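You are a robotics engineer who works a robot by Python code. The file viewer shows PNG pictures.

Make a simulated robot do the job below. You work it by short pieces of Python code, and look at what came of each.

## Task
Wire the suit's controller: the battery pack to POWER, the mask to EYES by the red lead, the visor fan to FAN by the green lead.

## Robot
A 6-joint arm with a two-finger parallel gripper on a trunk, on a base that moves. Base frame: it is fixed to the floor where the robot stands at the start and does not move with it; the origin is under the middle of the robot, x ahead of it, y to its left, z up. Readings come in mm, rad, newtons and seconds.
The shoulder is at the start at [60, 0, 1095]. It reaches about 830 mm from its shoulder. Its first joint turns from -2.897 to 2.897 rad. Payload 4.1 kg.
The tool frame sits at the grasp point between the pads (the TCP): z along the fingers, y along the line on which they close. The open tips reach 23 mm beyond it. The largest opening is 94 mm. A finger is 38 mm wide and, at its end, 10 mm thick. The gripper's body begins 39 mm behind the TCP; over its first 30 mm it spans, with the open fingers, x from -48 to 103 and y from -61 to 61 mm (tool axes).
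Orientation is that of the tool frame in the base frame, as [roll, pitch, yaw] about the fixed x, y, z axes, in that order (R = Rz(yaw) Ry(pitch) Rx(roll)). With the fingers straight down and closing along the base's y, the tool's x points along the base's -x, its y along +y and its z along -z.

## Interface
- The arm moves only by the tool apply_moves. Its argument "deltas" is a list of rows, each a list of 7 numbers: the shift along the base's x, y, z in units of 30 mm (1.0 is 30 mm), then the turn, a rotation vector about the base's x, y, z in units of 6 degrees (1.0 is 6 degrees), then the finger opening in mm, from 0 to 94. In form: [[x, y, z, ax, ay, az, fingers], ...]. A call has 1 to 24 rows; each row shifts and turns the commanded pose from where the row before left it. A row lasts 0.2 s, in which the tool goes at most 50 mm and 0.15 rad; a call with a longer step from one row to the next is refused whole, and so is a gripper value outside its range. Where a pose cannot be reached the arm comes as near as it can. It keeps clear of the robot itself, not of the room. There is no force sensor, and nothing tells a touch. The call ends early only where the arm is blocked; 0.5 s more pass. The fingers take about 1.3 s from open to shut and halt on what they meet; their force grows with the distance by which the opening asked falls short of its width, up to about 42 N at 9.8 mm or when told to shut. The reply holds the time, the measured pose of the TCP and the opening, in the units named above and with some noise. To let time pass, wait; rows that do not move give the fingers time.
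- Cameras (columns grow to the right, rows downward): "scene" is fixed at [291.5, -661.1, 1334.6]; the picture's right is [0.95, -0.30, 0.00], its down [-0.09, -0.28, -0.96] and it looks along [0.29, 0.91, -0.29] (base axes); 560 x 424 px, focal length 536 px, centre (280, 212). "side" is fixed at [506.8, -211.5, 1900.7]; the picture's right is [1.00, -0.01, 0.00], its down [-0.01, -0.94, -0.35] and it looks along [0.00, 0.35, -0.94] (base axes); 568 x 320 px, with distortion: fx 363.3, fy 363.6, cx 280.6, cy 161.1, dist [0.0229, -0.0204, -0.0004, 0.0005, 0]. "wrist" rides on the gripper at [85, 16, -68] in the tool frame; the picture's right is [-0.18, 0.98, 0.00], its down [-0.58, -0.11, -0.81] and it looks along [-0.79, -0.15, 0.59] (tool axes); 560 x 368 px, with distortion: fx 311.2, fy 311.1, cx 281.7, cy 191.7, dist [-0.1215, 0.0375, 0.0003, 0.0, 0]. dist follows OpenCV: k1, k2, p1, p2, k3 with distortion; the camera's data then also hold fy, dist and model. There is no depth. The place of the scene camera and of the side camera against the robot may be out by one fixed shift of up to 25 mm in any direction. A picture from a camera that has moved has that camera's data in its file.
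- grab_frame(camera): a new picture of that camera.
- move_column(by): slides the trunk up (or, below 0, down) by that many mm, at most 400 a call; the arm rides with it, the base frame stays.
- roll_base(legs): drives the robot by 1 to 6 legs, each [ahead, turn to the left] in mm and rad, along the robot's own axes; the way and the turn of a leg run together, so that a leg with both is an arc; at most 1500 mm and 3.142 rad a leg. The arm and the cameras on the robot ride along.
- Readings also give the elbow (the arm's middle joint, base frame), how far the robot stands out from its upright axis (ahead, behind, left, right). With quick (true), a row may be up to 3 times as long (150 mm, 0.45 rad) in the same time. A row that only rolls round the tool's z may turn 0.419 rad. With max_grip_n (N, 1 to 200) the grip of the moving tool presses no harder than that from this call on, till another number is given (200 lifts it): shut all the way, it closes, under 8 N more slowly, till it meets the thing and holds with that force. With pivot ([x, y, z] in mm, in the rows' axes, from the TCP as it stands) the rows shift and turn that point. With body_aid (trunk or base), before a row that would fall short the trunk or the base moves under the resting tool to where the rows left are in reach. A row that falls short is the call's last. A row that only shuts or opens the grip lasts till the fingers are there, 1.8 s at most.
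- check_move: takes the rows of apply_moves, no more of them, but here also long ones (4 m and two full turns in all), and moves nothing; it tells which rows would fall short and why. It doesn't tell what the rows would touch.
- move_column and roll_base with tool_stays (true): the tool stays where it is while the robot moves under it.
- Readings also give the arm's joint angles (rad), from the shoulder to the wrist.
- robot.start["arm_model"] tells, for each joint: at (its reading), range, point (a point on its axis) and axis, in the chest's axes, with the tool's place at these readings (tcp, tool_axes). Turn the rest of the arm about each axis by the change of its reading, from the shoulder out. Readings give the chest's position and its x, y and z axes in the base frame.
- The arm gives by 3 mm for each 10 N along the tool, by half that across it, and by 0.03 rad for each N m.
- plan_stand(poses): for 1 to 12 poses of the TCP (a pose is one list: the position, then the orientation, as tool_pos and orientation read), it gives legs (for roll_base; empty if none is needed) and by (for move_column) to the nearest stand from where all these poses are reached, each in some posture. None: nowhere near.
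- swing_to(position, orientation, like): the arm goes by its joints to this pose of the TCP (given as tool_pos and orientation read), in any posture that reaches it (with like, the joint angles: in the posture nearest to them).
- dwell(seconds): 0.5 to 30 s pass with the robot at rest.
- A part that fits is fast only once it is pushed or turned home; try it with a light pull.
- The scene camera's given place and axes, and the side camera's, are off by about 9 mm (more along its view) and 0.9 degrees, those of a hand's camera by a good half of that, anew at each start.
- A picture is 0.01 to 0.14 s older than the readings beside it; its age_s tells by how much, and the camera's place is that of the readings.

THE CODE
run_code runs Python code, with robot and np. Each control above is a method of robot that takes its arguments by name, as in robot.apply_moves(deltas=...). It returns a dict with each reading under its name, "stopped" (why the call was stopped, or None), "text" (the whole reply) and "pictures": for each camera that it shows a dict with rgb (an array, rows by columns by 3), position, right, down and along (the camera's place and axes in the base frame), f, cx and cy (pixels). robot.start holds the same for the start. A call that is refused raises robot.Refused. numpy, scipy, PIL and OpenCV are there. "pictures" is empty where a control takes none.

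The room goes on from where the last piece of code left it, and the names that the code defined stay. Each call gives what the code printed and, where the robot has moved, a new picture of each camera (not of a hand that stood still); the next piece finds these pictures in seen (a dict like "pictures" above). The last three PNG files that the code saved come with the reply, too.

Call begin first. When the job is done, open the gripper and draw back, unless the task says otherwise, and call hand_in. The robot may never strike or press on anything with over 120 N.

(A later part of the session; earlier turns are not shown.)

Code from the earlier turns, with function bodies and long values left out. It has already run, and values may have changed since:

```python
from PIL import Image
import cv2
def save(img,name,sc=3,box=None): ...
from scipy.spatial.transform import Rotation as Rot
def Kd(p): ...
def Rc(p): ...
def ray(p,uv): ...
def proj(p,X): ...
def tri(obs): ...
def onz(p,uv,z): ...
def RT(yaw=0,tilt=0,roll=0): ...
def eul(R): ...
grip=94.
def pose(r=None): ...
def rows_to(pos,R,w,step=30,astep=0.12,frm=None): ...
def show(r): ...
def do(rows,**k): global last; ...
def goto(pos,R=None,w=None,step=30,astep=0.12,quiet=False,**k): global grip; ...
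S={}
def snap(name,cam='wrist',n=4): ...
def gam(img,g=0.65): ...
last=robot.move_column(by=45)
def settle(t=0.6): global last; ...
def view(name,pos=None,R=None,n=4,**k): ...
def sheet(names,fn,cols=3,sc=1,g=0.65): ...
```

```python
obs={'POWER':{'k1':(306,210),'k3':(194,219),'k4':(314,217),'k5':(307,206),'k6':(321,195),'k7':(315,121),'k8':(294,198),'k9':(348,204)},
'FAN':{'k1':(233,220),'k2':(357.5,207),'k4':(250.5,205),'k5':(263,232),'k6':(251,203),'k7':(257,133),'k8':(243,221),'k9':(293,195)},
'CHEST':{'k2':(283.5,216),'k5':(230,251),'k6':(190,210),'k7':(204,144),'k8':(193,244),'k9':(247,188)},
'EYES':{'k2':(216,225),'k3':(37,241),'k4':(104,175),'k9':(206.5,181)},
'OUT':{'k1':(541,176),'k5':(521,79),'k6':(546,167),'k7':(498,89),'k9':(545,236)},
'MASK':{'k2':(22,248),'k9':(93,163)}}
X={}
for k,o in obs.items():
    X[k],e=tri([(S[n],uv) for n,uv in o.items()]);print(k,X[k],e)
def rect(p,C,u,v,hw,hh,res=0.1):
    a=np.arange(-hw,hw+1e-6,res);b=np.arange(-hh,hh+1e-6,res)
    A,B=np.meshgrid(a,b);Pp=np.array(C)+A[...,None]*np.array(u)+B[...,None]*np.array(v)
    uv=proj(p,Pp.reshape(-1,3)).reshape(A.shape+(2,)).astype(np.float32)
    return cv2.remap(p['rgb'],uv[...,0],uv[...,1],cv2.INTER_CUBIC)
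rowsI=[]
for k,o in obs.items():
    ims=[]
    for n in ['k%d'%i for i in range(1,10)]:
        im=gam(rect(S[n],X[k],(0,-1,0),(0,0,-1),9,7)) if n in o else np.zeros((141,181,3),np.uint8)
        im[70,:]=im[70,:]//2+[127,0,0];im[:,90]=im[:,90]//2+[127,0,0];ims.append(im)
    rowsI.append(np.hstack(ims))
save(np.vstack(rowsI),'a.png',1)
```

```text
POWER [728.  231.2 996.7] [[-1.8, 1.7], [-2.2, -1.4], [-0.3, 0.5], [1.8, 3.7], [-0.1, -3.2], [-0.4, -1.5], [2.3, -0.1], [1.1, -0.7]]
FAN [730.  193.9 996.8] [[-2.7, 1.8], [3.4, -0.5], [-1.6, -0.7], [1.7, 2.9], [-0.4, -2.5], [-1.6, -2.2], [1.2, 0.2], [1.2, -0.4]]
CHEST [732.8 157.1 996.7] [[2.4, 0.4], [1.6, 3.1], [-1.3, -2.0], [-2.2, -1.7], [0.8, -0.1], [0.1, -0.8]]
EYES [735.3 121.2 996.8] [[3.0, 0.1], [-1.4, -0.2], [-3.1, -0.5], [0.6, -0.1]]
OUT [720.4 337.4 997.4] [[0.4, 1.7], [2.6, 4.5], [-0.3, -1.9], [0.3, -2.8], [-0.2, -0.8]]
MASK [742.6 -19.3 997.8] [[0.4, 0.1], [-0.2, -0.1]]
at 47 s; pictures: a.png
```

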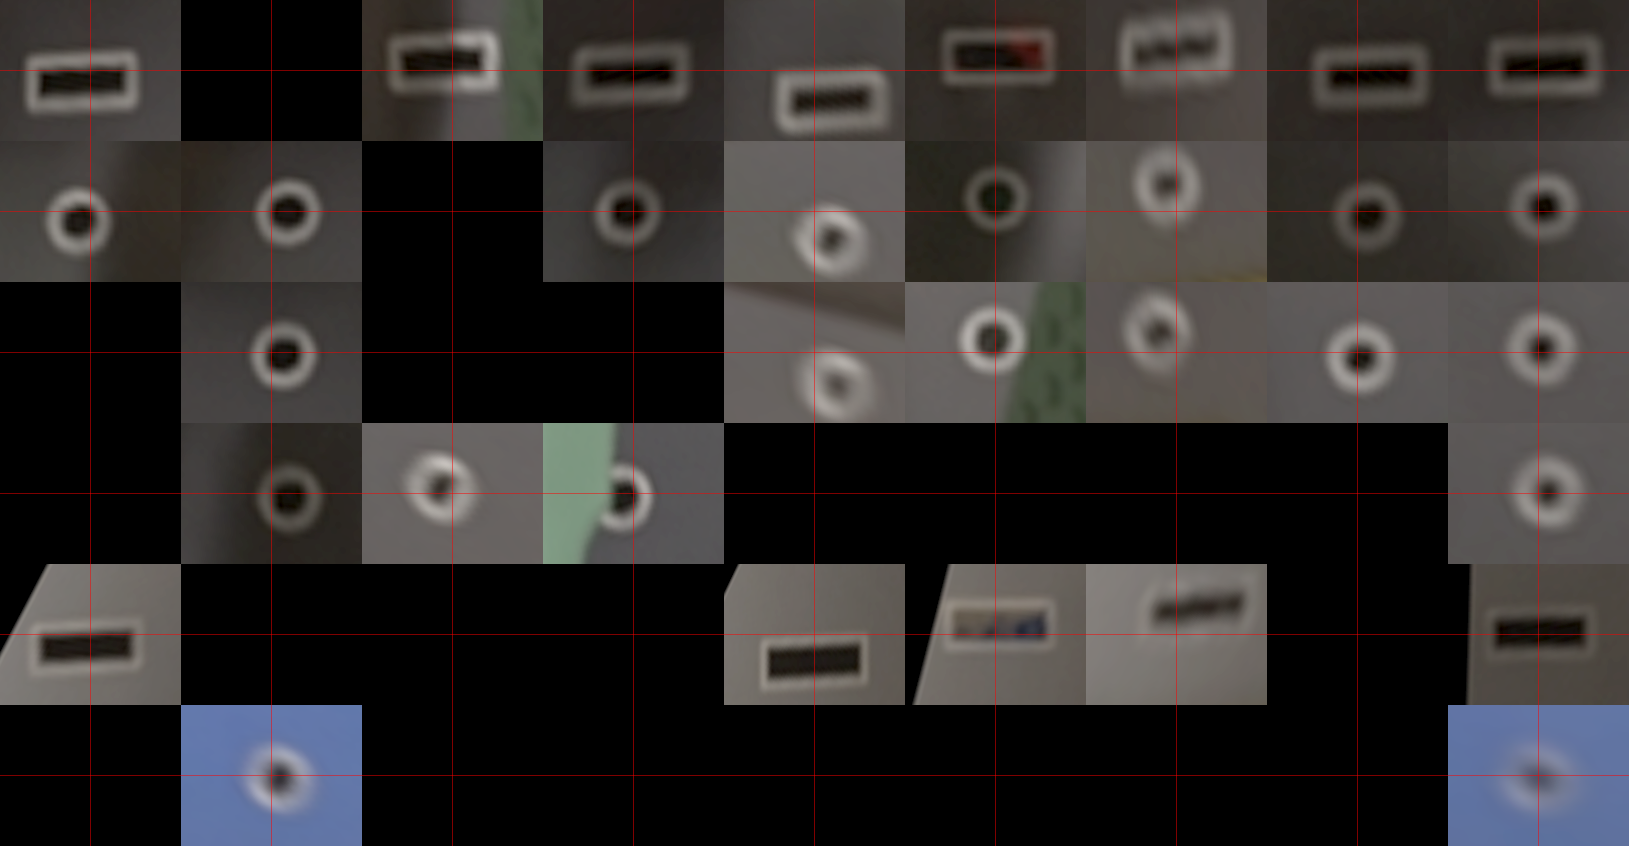

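```python
from scipy.optimize import least_squares
from scipy.ndimage import gaussian_filter, map_coordinates
BY=np.radians(4.0)
UF=np.array([np.sin(BY),-np.cos(BY),0]); DN=np.array([0,0,-1.])
def refine(p,uv,X0,kind):
    # centre by template (dark hole, bright rim) in face plane
    nrm=np.array([np.cos(BY),np.sin(BY),0]); o,v=ray(p,uv); C=o+v*((np.array(X0)-o)@nrm)/(v@nrm)
    im=rect(p,C,UF,DN,10,8).astype(float).mean(2)
    a=np.arange(-60,61)*.1;b=np.arange(-40,41)*.1;A,B=np.meshgrid(a,b)
    if kind=='usb':
        hole=(abs(A)<4.4)&(abs(B)<1.5); rim=(abs(A)<5.6)&(abs(B)<2.7)&~hole
    else:
        rr=np.hypot(A,B);hole=rr<1.8;rim=(rr<3.2)&~hole
    T=gaussian_filter(rim/rim.sum()-hole/hole.sum(),3)
    c=cv2.matchTemplate(im.astype(np.float32),T.astype(np.float32),cv2.TM_CCORR)
    j,i=np.unravel_index(c.argmax(),c.shape)
    return proj(p,C+(i-(c.shape[1]-1)/2)*.1*UF+(j-(c.shape[0]-1)/2)*.1*DN)[0]
ob2={k:{n:refine(S[n],uv,X[k],'usb' if k in('POWER','OUT') else 'jack') for n,uv in o.items() if (k,n) not in [('EYES','k4')]} for k,o in obs.items()}
print({k:{n:(uv-obs[k][n]).round(1).tolist() for n,uv in o.items()} for k,o in ob2.items()})
# nominal mount
Rm0=Rc({'right':[-0.1845,0.9828,0],'down':[-0.5808,-0.1092,-0.8067],'along':[-0.7928,-0.1487,0.591]}); tm0=np.array([85.5,15.7,-68.2])
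def toolfromcam(p):
    R=Rc(p)@Rm0.T; return p['position']-R@tm0,R
def camfrom(p,tp,tR,m):
    q=dict(p);R=tR@Rot.from_rotvec(m[3:6]).as_matrix()@Rm0
    q['position']=tp+tR@(tm0+m[:3]);q['right'],q['down'],q['along']=R.T;return q
def ba(src,ob):
    keys=list(ob)
    def res(x):
        r=[]
        for i,k in enumerate(keys):
            for n,uv in ob[k].items():
                r+=list(proj(camfrom(S[n],*src(S[n]),x[:6]),x[6+3*i:9+3*i])[0]-uv)
        return np.r_[r,x[:3]/5*.5,x[3:6]/.01*.5]
    f=least_squares(res,np.r_[np.zeros(6),np.concatenate([X[k] for k in keys])],x_scale='jac')
    print('rms',np.sqrt(np.mean(f.fun[:-6]**2)).round(2),'mount',f.x[:3].round(1),np.degrees(f.x[3:6]).round(2));print(f.x[6:].reshape(-1,3).round(1));return f
f1=ba(toolfromcam,ob2);f2=ba(lambda p:(p['tp'],p['tR']),ob2)
f3=ba(lambda p:((p['tp']+toolfromcam(p)[0])/2,toolfromcam(p)[1]),ob2)
for n in ['k%d'%i for i in range(1,10)]:
    t,R=toolfromcam(S[n]);print(n,(t-S[n]['tp']).round(1),Rot.from_matrix(R@S[n]['tR'].T).as_rotvec().round(4))
```

```text
{'POWER': {'k1': [-0.2, -0.3], 'k3': [-0.7, -0.1], 'k4': [0.0, 0.2], 'k5': [-0.8, 0.3], 'k6': [-0.5, -0.5], 'k7': [-0.1, 0.3], 'k8': [-0.0, -0.0], 'k9': [-0.1, -0.2]}, 'FAN': {'k1': [-0.5, -0.3], 'k2': [-0.3, -0.5], 'k4': [-0.7, -0.6], 'k5': [-0.1, -0.5], 'k6': [-0.5, -0.1], 'k7': [-0.7, -0.1], 'k8': [-0.6, 0.1], 'k9': [0.2, -0.1]}, 'CHEST': {'k2': [-0.0, 0.2], 'k5': [0.1, -0.4], 'k6': [-0.8, 0.1], 'k7': [-0.4, -0.4], 'k8': [0.1, -0.7], 'k9': [-0.4, -0.6]}, 'EYES': {'k2': [-0.1, -0.5], 'k3': [-0.3, 0.5], 'k9': [-0.4, -0.1]}, 'OUT': {'k1': [0.0, -0.4], 'k5': [-0.6, -0.2], 'k6': [-0.9, 0.1], 'k7': [-1.3, -0.2], 'k9': [-0.7, -0.5]}, 'MASK': {'k2': [-0.3, -0.2], 'k9': [-0.1, -0.3]}}
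rms 0.97 mount [ 5.8  0.9 -2.3] [-0.48  0.07 -0.45]
[[726.  233.7 995.8]
 [729.1 195.5 995.1]
 [731.5 158.4 995.2]
 [734.5 120.1 995.1]
 [717.7 343.1 996.7]
 [753.4 -37.7 989.4]]
rms 0.78 mount [7.3 2.4 0.9] [-0.22 -0.72 -0.07]
[[726.3 234.1 994.7]
 [729.5 195.6 994.3]
 [732.1 158.  994.1]
 [734.1 120.2 994.2]
 [719.6 343.9 994.5]
 [748.6 -31.9 991.7]]
rms 0.59 mount [ 6.5  1.6 -0.7] [-0.36 -0.32 -0.24]
[[726.2 233.8 995.3]
 [729.3 195.5 994.7]
 [731.8 158.1 994.6]
 [734.2 120.2 994.6]
 [718.8 343.5 995.6]
 [750.8 -34.6 990.5]]
k1 [-1.5  0.4 -1. ] [ 0.0022 -0.0021  0.0005]
k2 [-1.7  0.6  0.5] [0.0004 0.003  0.0011]
k3 [ 0.2 -1.2  0.7] [ 0.0002  0.0008 -0.0003]
k4 [ 0.3 -1.  -1.3] [-0.     -0.0011 -0.0007]
k5 [-0.4 -0.4 -1.5] [ 0.0009 -0.0014  0.0008]
k6 [-0.2 -1.1  1. ] [ 0.0008 -0.001  -0.0004]
k7 [ 0.6  1.1 -1.1] [ 0.0006 -0.0022 -0.0009]
k8 [ 1.1 -1.2 -0.2] [ 0.0002 -0.001   0.001 ]
k9 [ 0.3 -0.8  0.3] [-0.0003  0.0023  0.0003]
at 47 s; pictures: none, as the robot has not moved
```

```python
MNT=f3.x[:6].copy()
def best(p):
    t,R=toolfromcam(p); Rm=Rot.from_matrix([R,p['tR']]).mean().as_matrix()
    return (t+p['tp'])/2,Rm
def cam(n):
    p=S[n] if isinstance(n,str) else n
    return camfrom(p,*p.get('fit',best(p)),MNT)
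goto([560,160,1080],RT(30))
view('w1',[495,125,1015],RT(100))
view('w2',[500,140,1015],RT(55))
view('w3',[495,140,1015],RT(145))
view('w4',[500,130,1030],RT(100,-30))
view('w5',[500,140,1015],RT(10))
view('w6',[505,140,1030],RT(10,-30))
sheet(['w%d'%i for i in range(1,7)],'a.png')
```

```text
t 48.3 pos [561.0, 160.2, 1081.2] ori [-3.139, 0.004, -2.611] w 94.3 q [-0.051, 0.323, 0.0, 1.869, 0.0, 0.946, -0.483] stop None
w1 [ 494.3  123.6 1014.3] [-3.14, -0.007, -1.398] cam in tool [ 85.5  16.6 -69.4]
w2 [ 501.1  139.8 1015.4] [-3.141, 0.005, -2.182] cam in tool [ 86.6  16.1 -68.4]
w3 [ 495.5  141.2 1015.5] [3.141, -0.004, -0.61] cam in tool [ 86.7  16.5 -68. ]
w4 [ 499.7  129.1 1030.3] [-3.14, -0.528, -1.4] cam in tool [ 84.5  16.5 -68.5]
w5 [ 500.9  140.9 1013.7] [3.138, 0.001, -2.963] cam in tool [ 87.8  15.4 -68.9]
w6 [ 503.1  140.8 1030.3] [-3.138, -0.518, -2.965] cam in tool [ 85.6  14.1 -68.6]
at 66 s; pictures: scene, wrist, side, a.png
```

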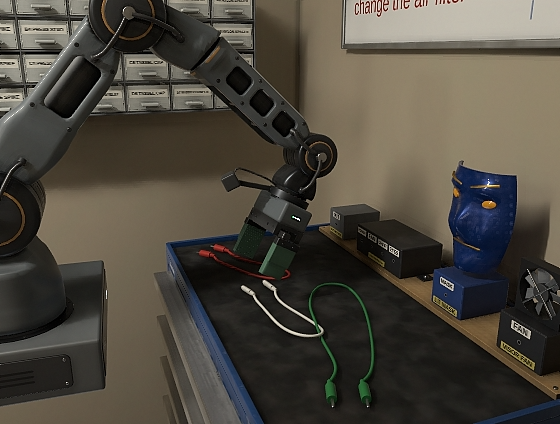

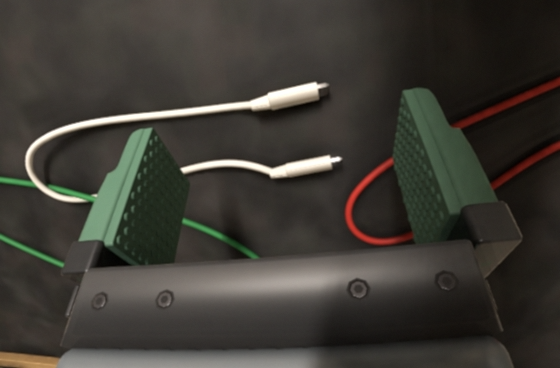

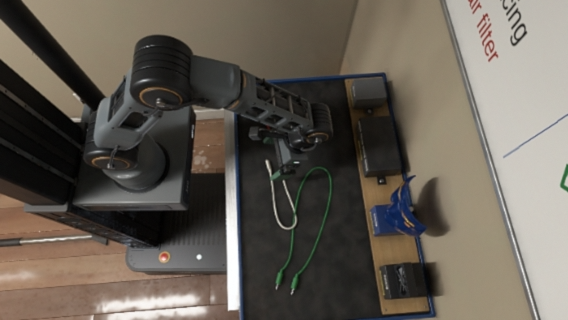

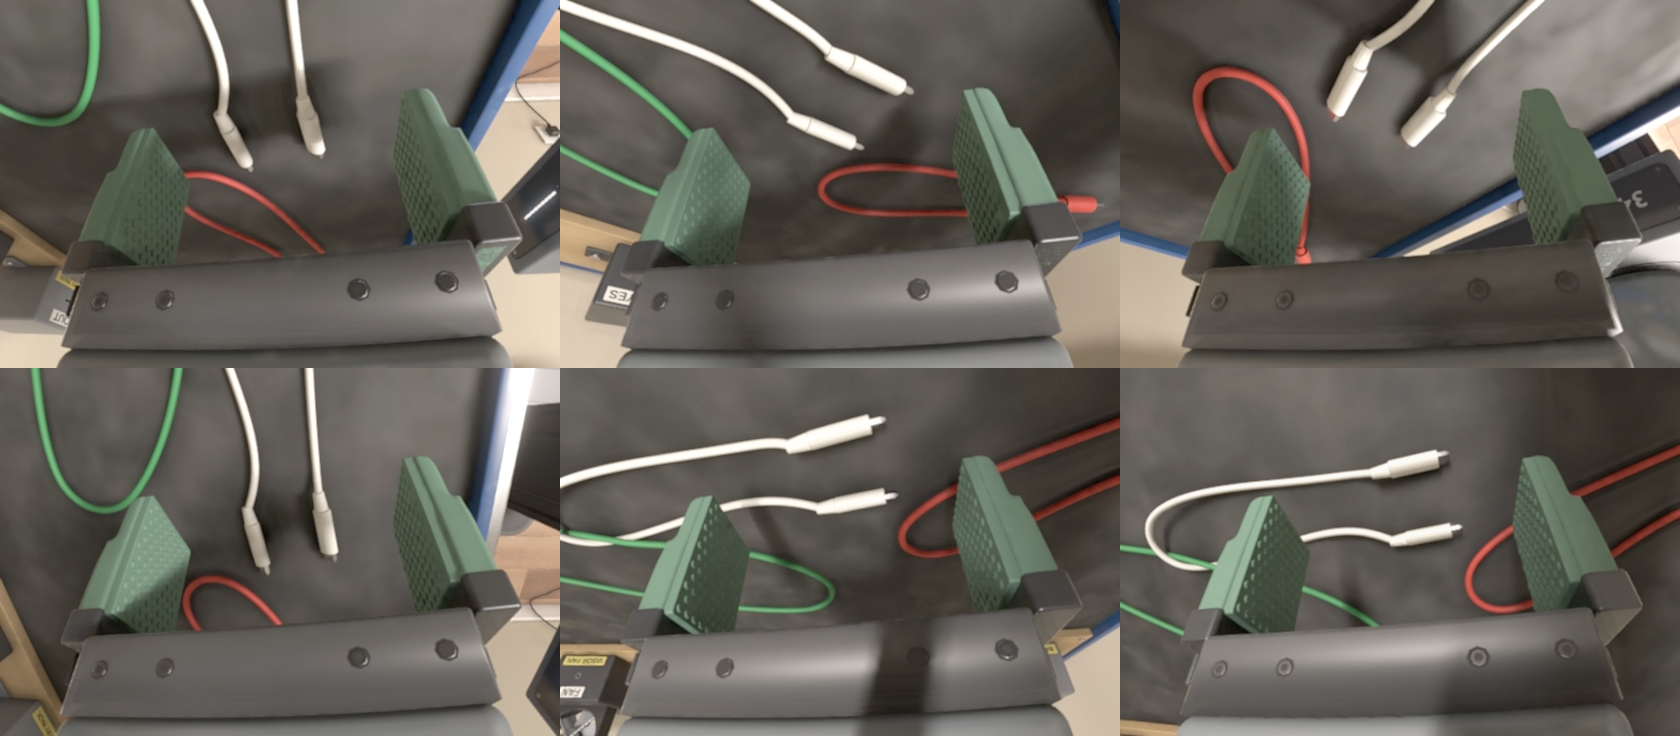

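```python
def crop(n,c,hw=45,hh=45,sc=6,g=0.9):
    im=gam((S[n] if isinstance(n,str) else n)['rgb'],g)
    M=np.array([[1/sc,0,c[0]-hw],[0,1/sc,c[1]-hh]],float)
    return cv2.warpAffine(im,M,(int(2*hw*sc),int(2*hh*sc)),flags=cv2.INTER_CUBIC|cv2.WARP_INVERSE_MAP)
def grid(ims,fn,cols=3):
    ims=list(ims)
    while len(ims)%cols: ims.append(ims[0]*0)
    Image.fromarray(np.vstack([np.hstack(ims[i:i+cols]) for i in range(0,len(ims),cols)])).save(fn)
cA={'w1':(310,125),'w2':(310,75),'w3':(305,120),'w4':(325,160),'w5':(280,65),'w6':(290,97)}
cB={'w1':(235,140),'w2':(265,133),'w3':(230,85),'w4':(257,172),'w5':(298,133),'w6':(305,165)}
grid([crop(n,c,50,50,5,1.3) for n,c in cA.items()],'a.png');grid([crop(n,c,50,50,5,1.3) for n,c in cB.items()],'b.png')
```

```text
at 66 s; pictures: a.png, b.png
```

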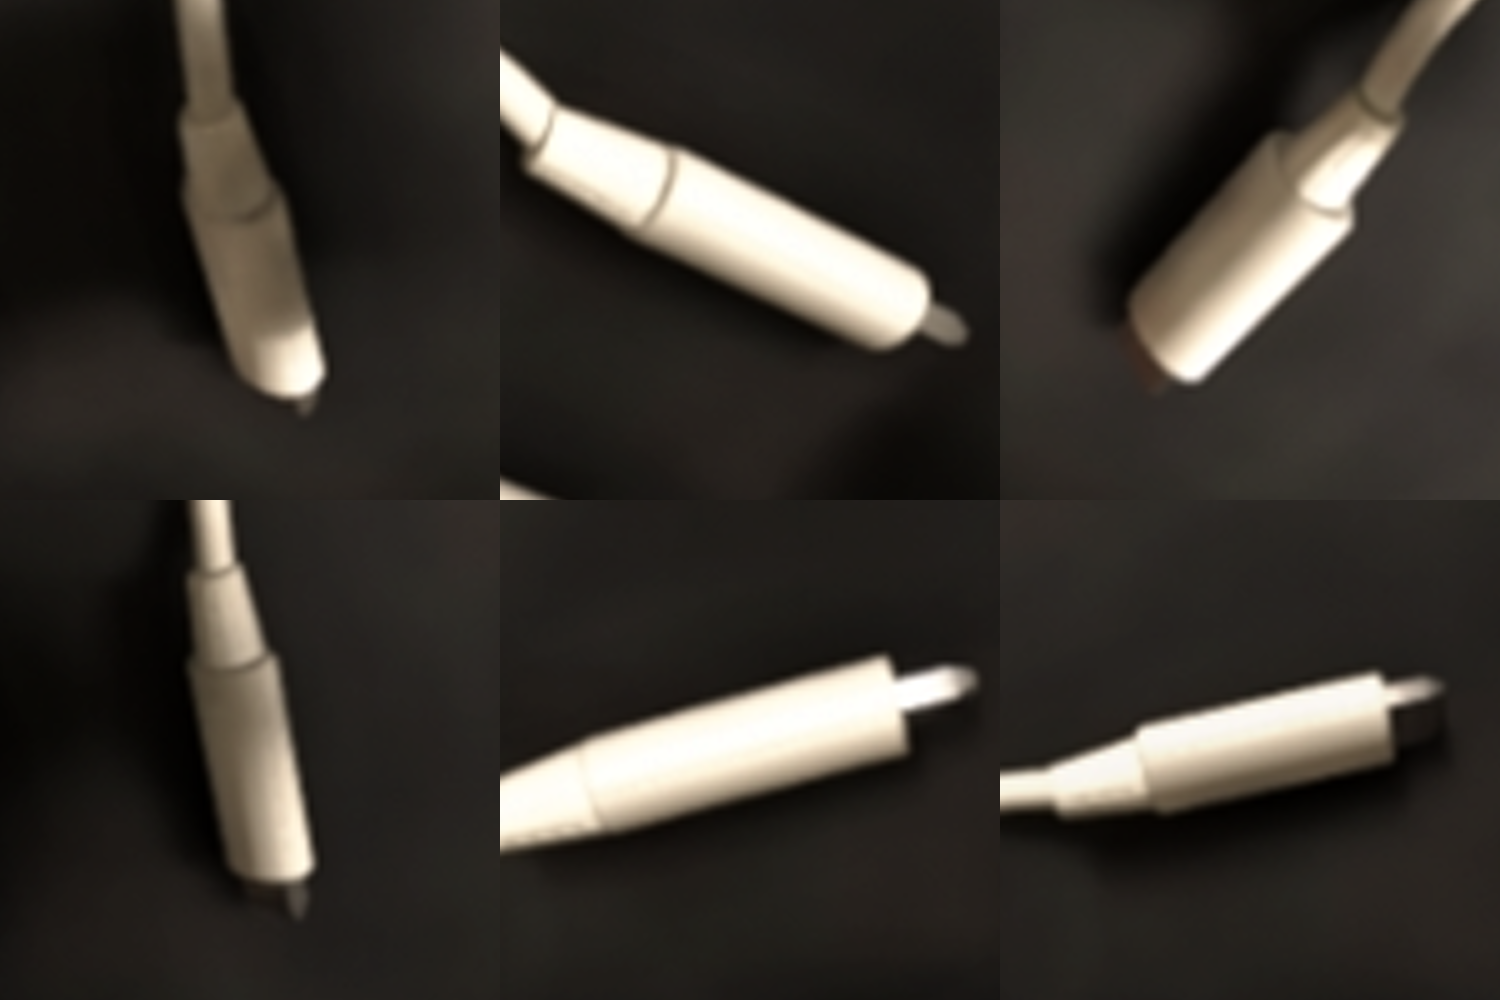

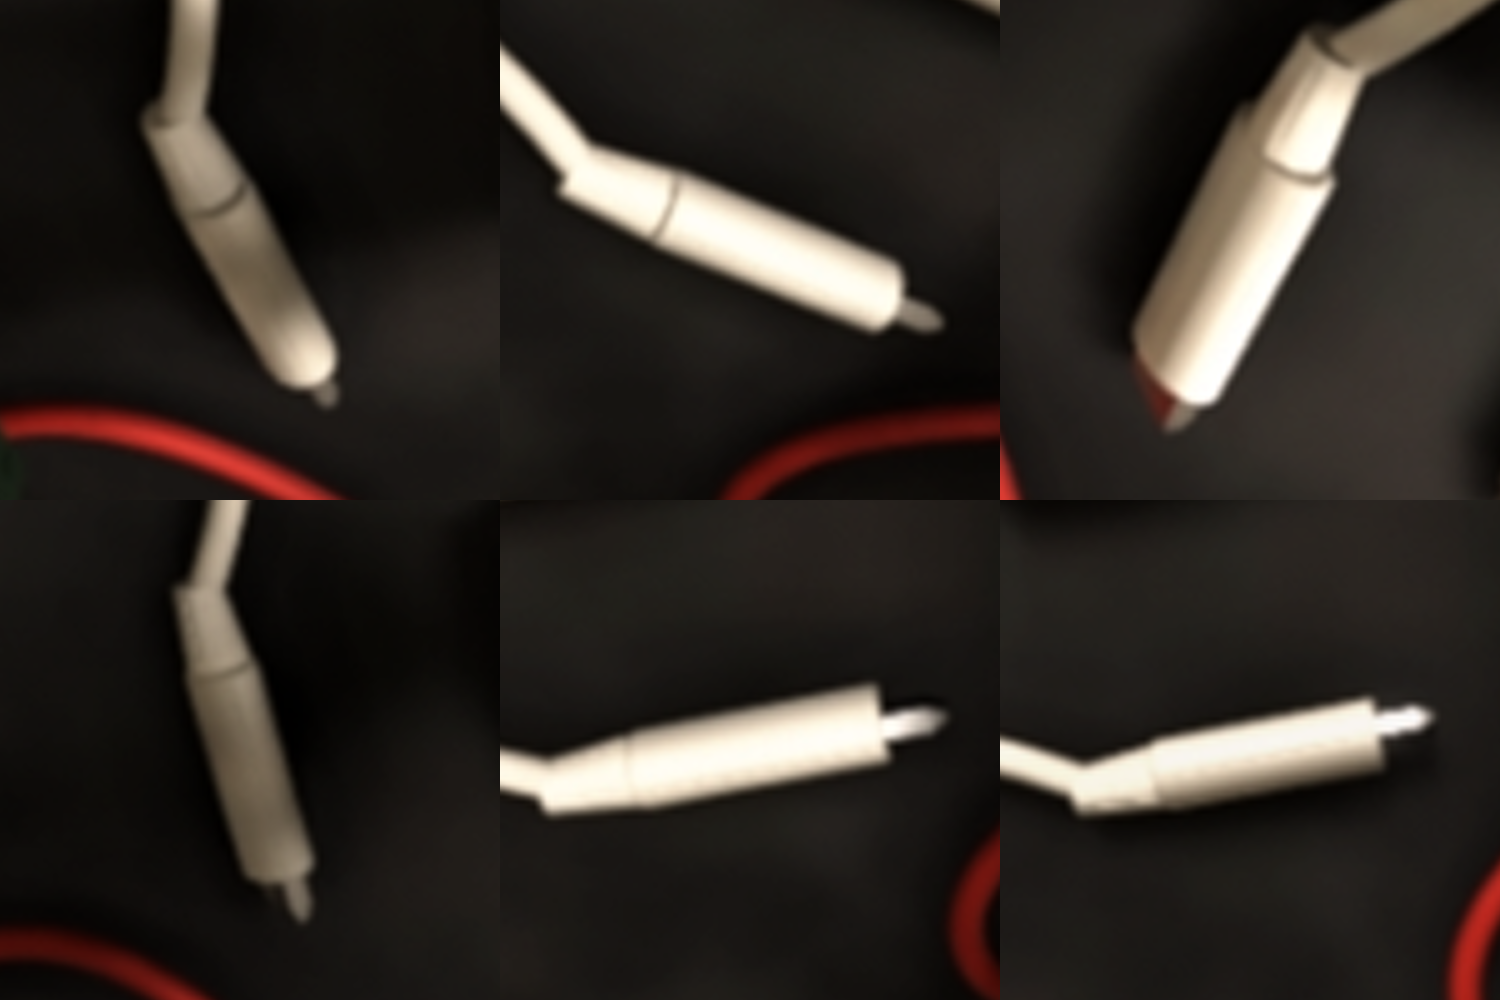

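```python
def cp(c,xy,col,row,hw=50,sc=5): return (c[0]-hw+(xy[0]-col*2*hw*sc)/sc, c[1]-hw+(xy[1]-row*2*hw*sc)/sc)
names=list(cA)
rearA=[(210,112),(540,130),(1382,105),(215,567),None,(1055,790)]
rearB=[(177,115),(575,170),(1340,52),(203,588),(545,787),(1080,790)]
tipA=[(308,414),(968,337),(1155,392),(300,918),(976,680),(1444,686)]
tipB=[(330,407),(942,324),(1168,430),(305,921),(947,715),(1435,717)]
for nm,cc,L in(('rearA',cA,rearA),('rearB',cB,rearB),('tipA',cA,tipA),('tipB',cB,tipB)):
    print(nm,tri([(cam(n),cp(cc[n],L[i],i%3,i//3)) for i,n in enumerate(names) if L[i]]))
goto([500,150,1060],RT(0))
view('w7',[490,170,1015],RT(-80,0))
view('w8',[495,170,1015],RT(-80,22))
grid([crop(n,(280,150),130,100,4,1) for n in('w7','w8')],'a.png',1)
```

```text
rearA (array([483.8, 118. , 965.4]), [[-0.8, -1.4], [2.1, 0.2], [1.1, 0.2], [0.4, 0.9], [-0.6, 1.4]])
rearB (array([524. , 128.8, 963. ]), [[-1.9, -0.5], [1.5, -0.8], [1.8, 1.2], [-0.3, 0.4], [0.2, -0.4], [-0.5, 1.0]])
tipA (array([471.5, 159.5, 965.2]), [[-1.3, -0.9], [1.2, -0.1], [0.7, 0.9], [0.1, 0.5], [-0.3, -0.8], [-0.3, 1.1]])
tipB (array([511.9, 169.9, 965.9]), [[-0.9, -1.0], [1.4, -0.1], [1.2, 0.4], [-0.1, 0.5], [0.1, 0.0], [-0.4, 1.0]])
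t 67.2 pos [501.0, 149.4, 1061.1] ori [3.141, 0.0, -3.14] w 94.3 q [-0.028, 0.195, 0.0, 2.117, 0.003, 0.829, 0.021] stop None
w7 [ 490.   170.  1013.7] [-3.137, -0.003, 1.745] cam in tool [ 84.   14.9 -68.7]
w8 [ 496.5  168.9 1017.4] [3.132, 0.384, 1.745] cam in tool [ 86.7  14.1 -67.4]
at 72 s; pictures: scene, wrist, side, a.png
```

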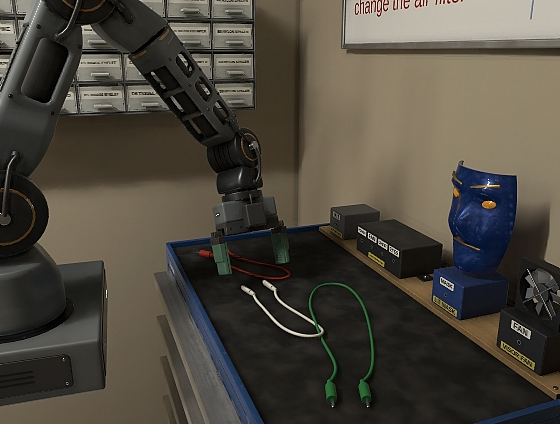

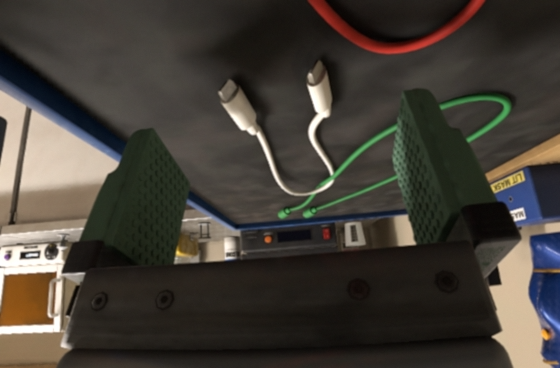

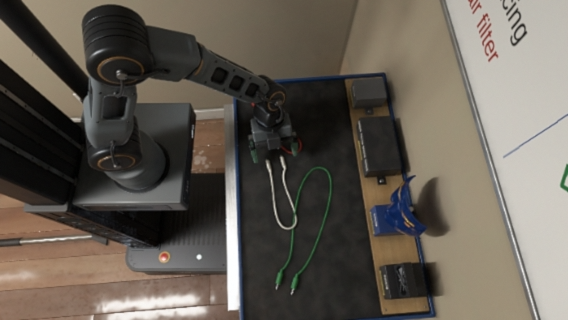

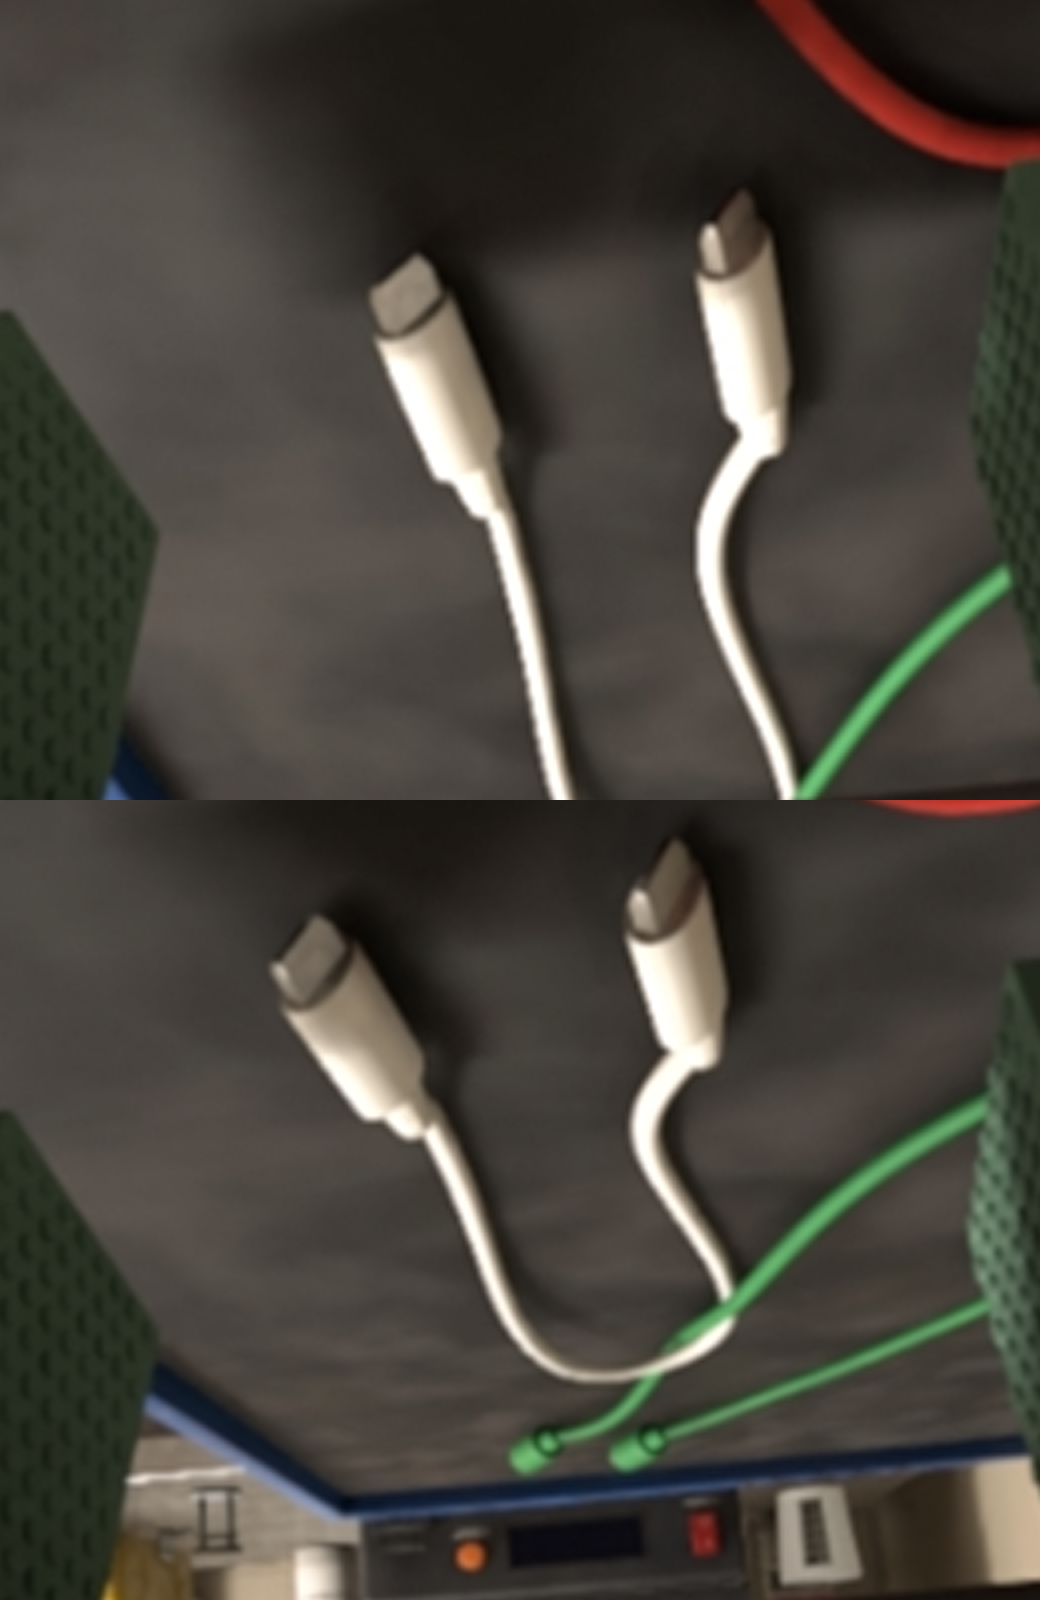

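```python
from scipy.spatial import ConvexHull
def plugR(yaw,pitch,roll): return Rot.from_euler('ZYX',[yaw,-pitch,roll],degrees=True).as_matrix()
TH=np.linspace(0,2*np.pi,40,endpoint=False)
def ring(x,a,b,e=2):
    c,s_=np.cos(TH),np.sin(TH)
    return np.c_[np.full(40,x),a*np.sign(c)*abs(c)**(2/e),b*np.sign(s_)*abs(s_)**(2/e)]
def usb_parts(d):
    L,a,b,e,Lr,r1,r2=d
    return [np.r_[ring(0,a,b,e),ring(-L,a,b,e)],np.r_[ring(-L,r1,r1),ring(-L-Lr,r2,r2)],np.r_[ring(0,4.15,1.25,4),ring(6.6,4.15,1.25,4)]]
def hulls(c,parts,pp):
    R=plugR(*pp[3:6]);out=[]
    for P in parts:
        uv=proj(c,P@R.T+pp[:3]);out.append(uv[ConvexHull(uv).vertices])
    return out
def sdist(pts,H):
    a=H;b=np.roll(H,-1,0);e=b-a;w=pts[:,None]-a[None]
    t=np.clip((w*e).sum(2)/(e*e).sum(1),0,1);d=np.linalg.norm(w-t[...,None]*e,axis=2).min(1)
    ins=((e[None,:,0]*w[...,1]-e[None,:,1]*w[...,0])>=0).all(1)
    return np.where(ins,-d,d)
def edges(val,th,up=4):
    v=cv2.resize(val.astype(np.float32),None,fx=up,fy=up,interpolation=cv2.INTER_CUBIC)
    cs,_=cv2.findContours((v>th).astype(np.uint8),cv2.RETR_LIST,cv2.CHAIN_APPROX_NONE)
    return (np.concatenate([c[::4,0] for c in cs if len(c)>60])+.5)/up-.5
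def whiteval(img):
    v=img.astype(np.float32).min(2); hi=cv2.dilate(v,np.ones((7,7))); lo=cv2.erode(v,np.ones((7,7)))
    return np.where(hi>95,(v-lo)/(hi-lo+1e-3)*(hi-lo>45)+(hi-lo<=45)*(v>90),0)
def draw(n,HH,c,hw=50,sc=5,pts=None,g=0.9):
    im=crop(n,c,hw,hw,sc,g)
    for H in HH: cv2.polylines(im,[((H-c+hw)*sc).round().astype(np.int32)],True,(0,160,255),1)
    if pts is not None:
        for q in pts: cv2.circle(im,tuple(int(z) for z in((q-c+hw)*sc).round()),1,(255,0,0),-1)
    return im
WN=['w%d'%i for i in range(1,9)]
E={n:edges(whiteval(S[n]['rgb']),.5) for n in WN}
def fitplugs(poses,d,names,E,parts_fn,fitd=True,gate=(5,3,2,1.5),use=2):
    poses=np.array(poses,float);d=np.array(d,float);N=len(poses);cams={n:cam(n) for n in names}
    sh=np.zeros((len(names),2))
    for g in gate:
        sel={}
        for i in range(N):
            for j,n in enumerate(names):
                HH=hulls(cams[n],parts_fn(d),poses[i]);pts=E[n]-sh[j]
                near=np.linalg.norm(pts-HH[0].mean(0),axis=1)<110;pts=pts[near]
                D=np.array([sdist(pts,H) for H in HH]);m=abs(D[:use].min(0))<g
                if len(HH)>use: m&=D[use:].min(0)>1.5
                sel[i,n]=pts[m]+sh[j]
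        def res(x):
            dd=x[6*N:6*N+len(d)] if fitd else d;s2=x[6*N+len(d):].reshape(-1,2);r=[]
            P=parts_fn(dd)[:use]
            for i in range(N):
                for j,n in enumerate(names):
                    if len(sel[i,n]): r.append(np.min([sdist(sel[i,n]-s2[j],H) for H in hulls(cams[n],P,x[6*i:6*i+6])],0))
            return np.r_[np.concatenate(r),s2.ravel()*.6,(x[6*N:6*N+len(d)]-d)*.05]
        f=least_squares(res,np.r_[poses.ravel(),d,sh.ravel()],loss='soft_l1',f_scale=.5,max_nfev=12,diff_step=None)
        poses=f.x[:6*N].reshape(N,6);sh=f.x[6*N+len(d):].reshape(-1,2)
        if fitd:d=f.x[6*N:6*N+len(d)]
    print('rms',np.sqrt(np.mean(f.fun**2)).round(2));print(poses.round(1),d.round(2),sh.round(1).tolist());return poses,d,sh
PW,DU,sh=fitplugs([[474.5,153,964,104,0,50],[514.5,163,964,104,0,60]],[25,6.2,3.8,2.3,11,3.8,2.8],WN,E,usb_parts)
ims=[]
for j,n in enumerate(WN):
    for i in range(2):
        HH=[H+sh[j] for H in hulls(cam(n),usb_parts(DU),PW[i])];ims.append(draw(n,HH,HH[0].mean(0),45,4))
grid(ims,'a.png',4)
```

```text
rms 0.5
[[ 4.757e+02  1.528e+02  9.634e+02  1.037e+02 -4.900e+00  3.830e+01]
 [ 5.149e+02  1.635e+02  9.648e+02  1.049e+02  7.000e-01  6.420e+01]] [26.25  5.84  3.79  1.55 11.11  3.57  2.57] [[1.4, -0.4], [-0.0, -0.6], [-2.3, 1.0], [0.6, 0.6], [1.2, -1.6], [1.2, -2.4], [0.4, -1.8], [0.8, -0.1]]
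at 72 s; pictures: a.png
```

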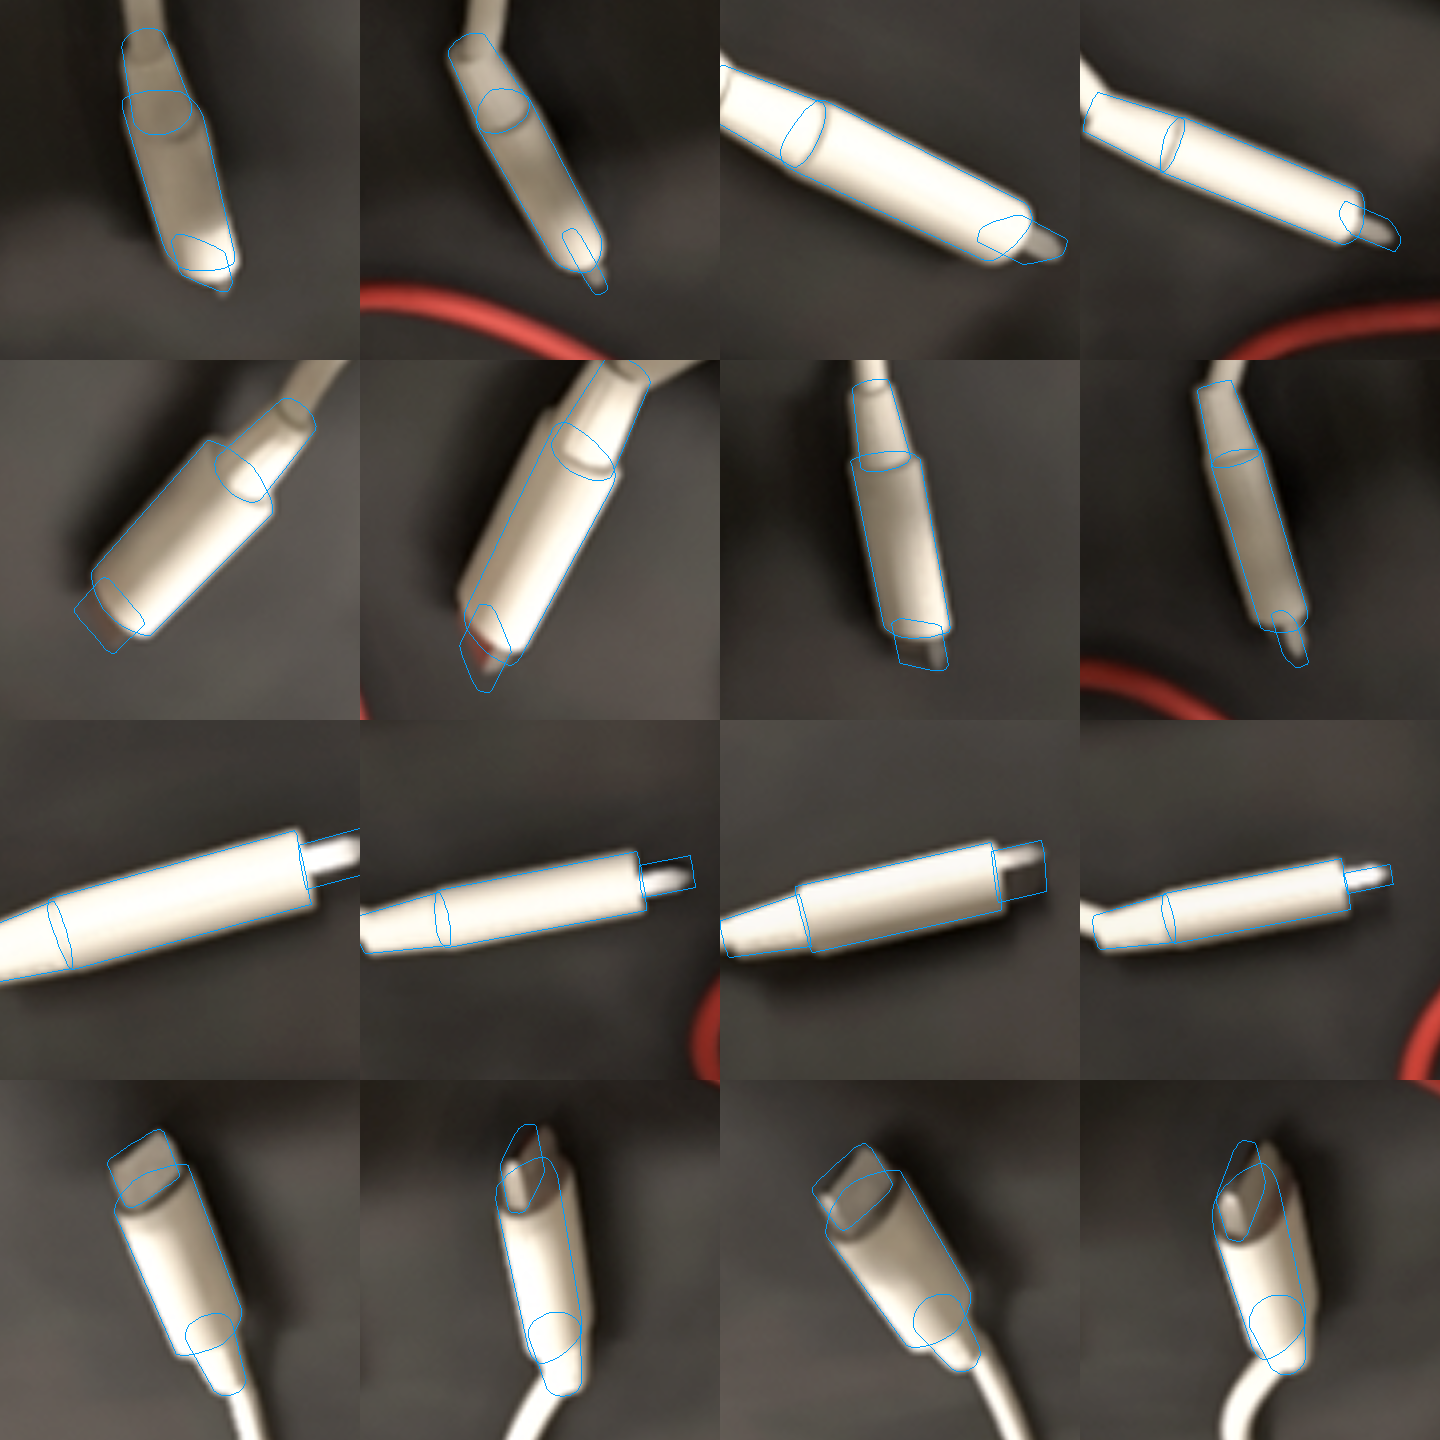

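```python
np.set_printoptions(suppress=True,linewidth=160)
def toolcam(p=None):
    p=p or S['w1']; return camfrom(p,np.zeros(3),np.eye(3),MNT)
goto([500,150,1060],RT(0))
goto([560,130,1020],RT(104))
def setgrip(w,**k):
    global grip
    grip=w; return do([[0,0,0,0,0,0,w]]*2,**k)
ims=[]
for w in(94,40,13):
    setgrip(w);p=view('f%d'%w);print(p['w'])
    im=cv2.resize(gam(p['rgb']),None,fx=3,fy=3,interpolation=cv2.INTER_CUBIC)
    for sy in(1,-1):
        pts=proj(toolcam(),[[19,sy*p['w']/2,-23],[19,sy*p['w']/2,23],[-19,sy*p['w']/2,23],[-19,sy*p['w']/2,-23]])
        cv2.polylines(im,[((pts+.5)*3-.5).round().astype(np.int32)],True,(255,0,0),1)
    Image.fromarray(im[150:850,150:1600]).save('f%d.png'%w)
```

```text
t 75.2 pos [498.3, 149.5, 1058.5] ori [-3.138, 0.003, 3.137] w 94.3 q [-0.031, 0.194, 0.0, 2.128, -0.003, 0.817, 0.037] stop None
t 78.7 pos [561.6, 130.5, 1019.5] ori [3.138, -0.003, -1.322] w 94.3 q [0.016, 0.435, 0.0, 1.915, -0.007, 0.794, -1.833] stop None
f94 [ 561.5  130.5 1019.6] [3.139, -0.005, -1.325] cam in tool [ 85.7  17.  -69.1]
94.3
f40 [ 560.1  131.7 1020.5] [3.139, -0.005, -1.325] cam in tool [ 87.7  15.9 -68.9]
40.7
f13 [ 560.1  131.8 1020.4] [3.139, -0.005, -1.325] cam in tool [ 87.7  15.9 -69. ]
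12.3
at 84 s; pictures: scene, wrist, side, f94.png, f40.png, f13.png
```

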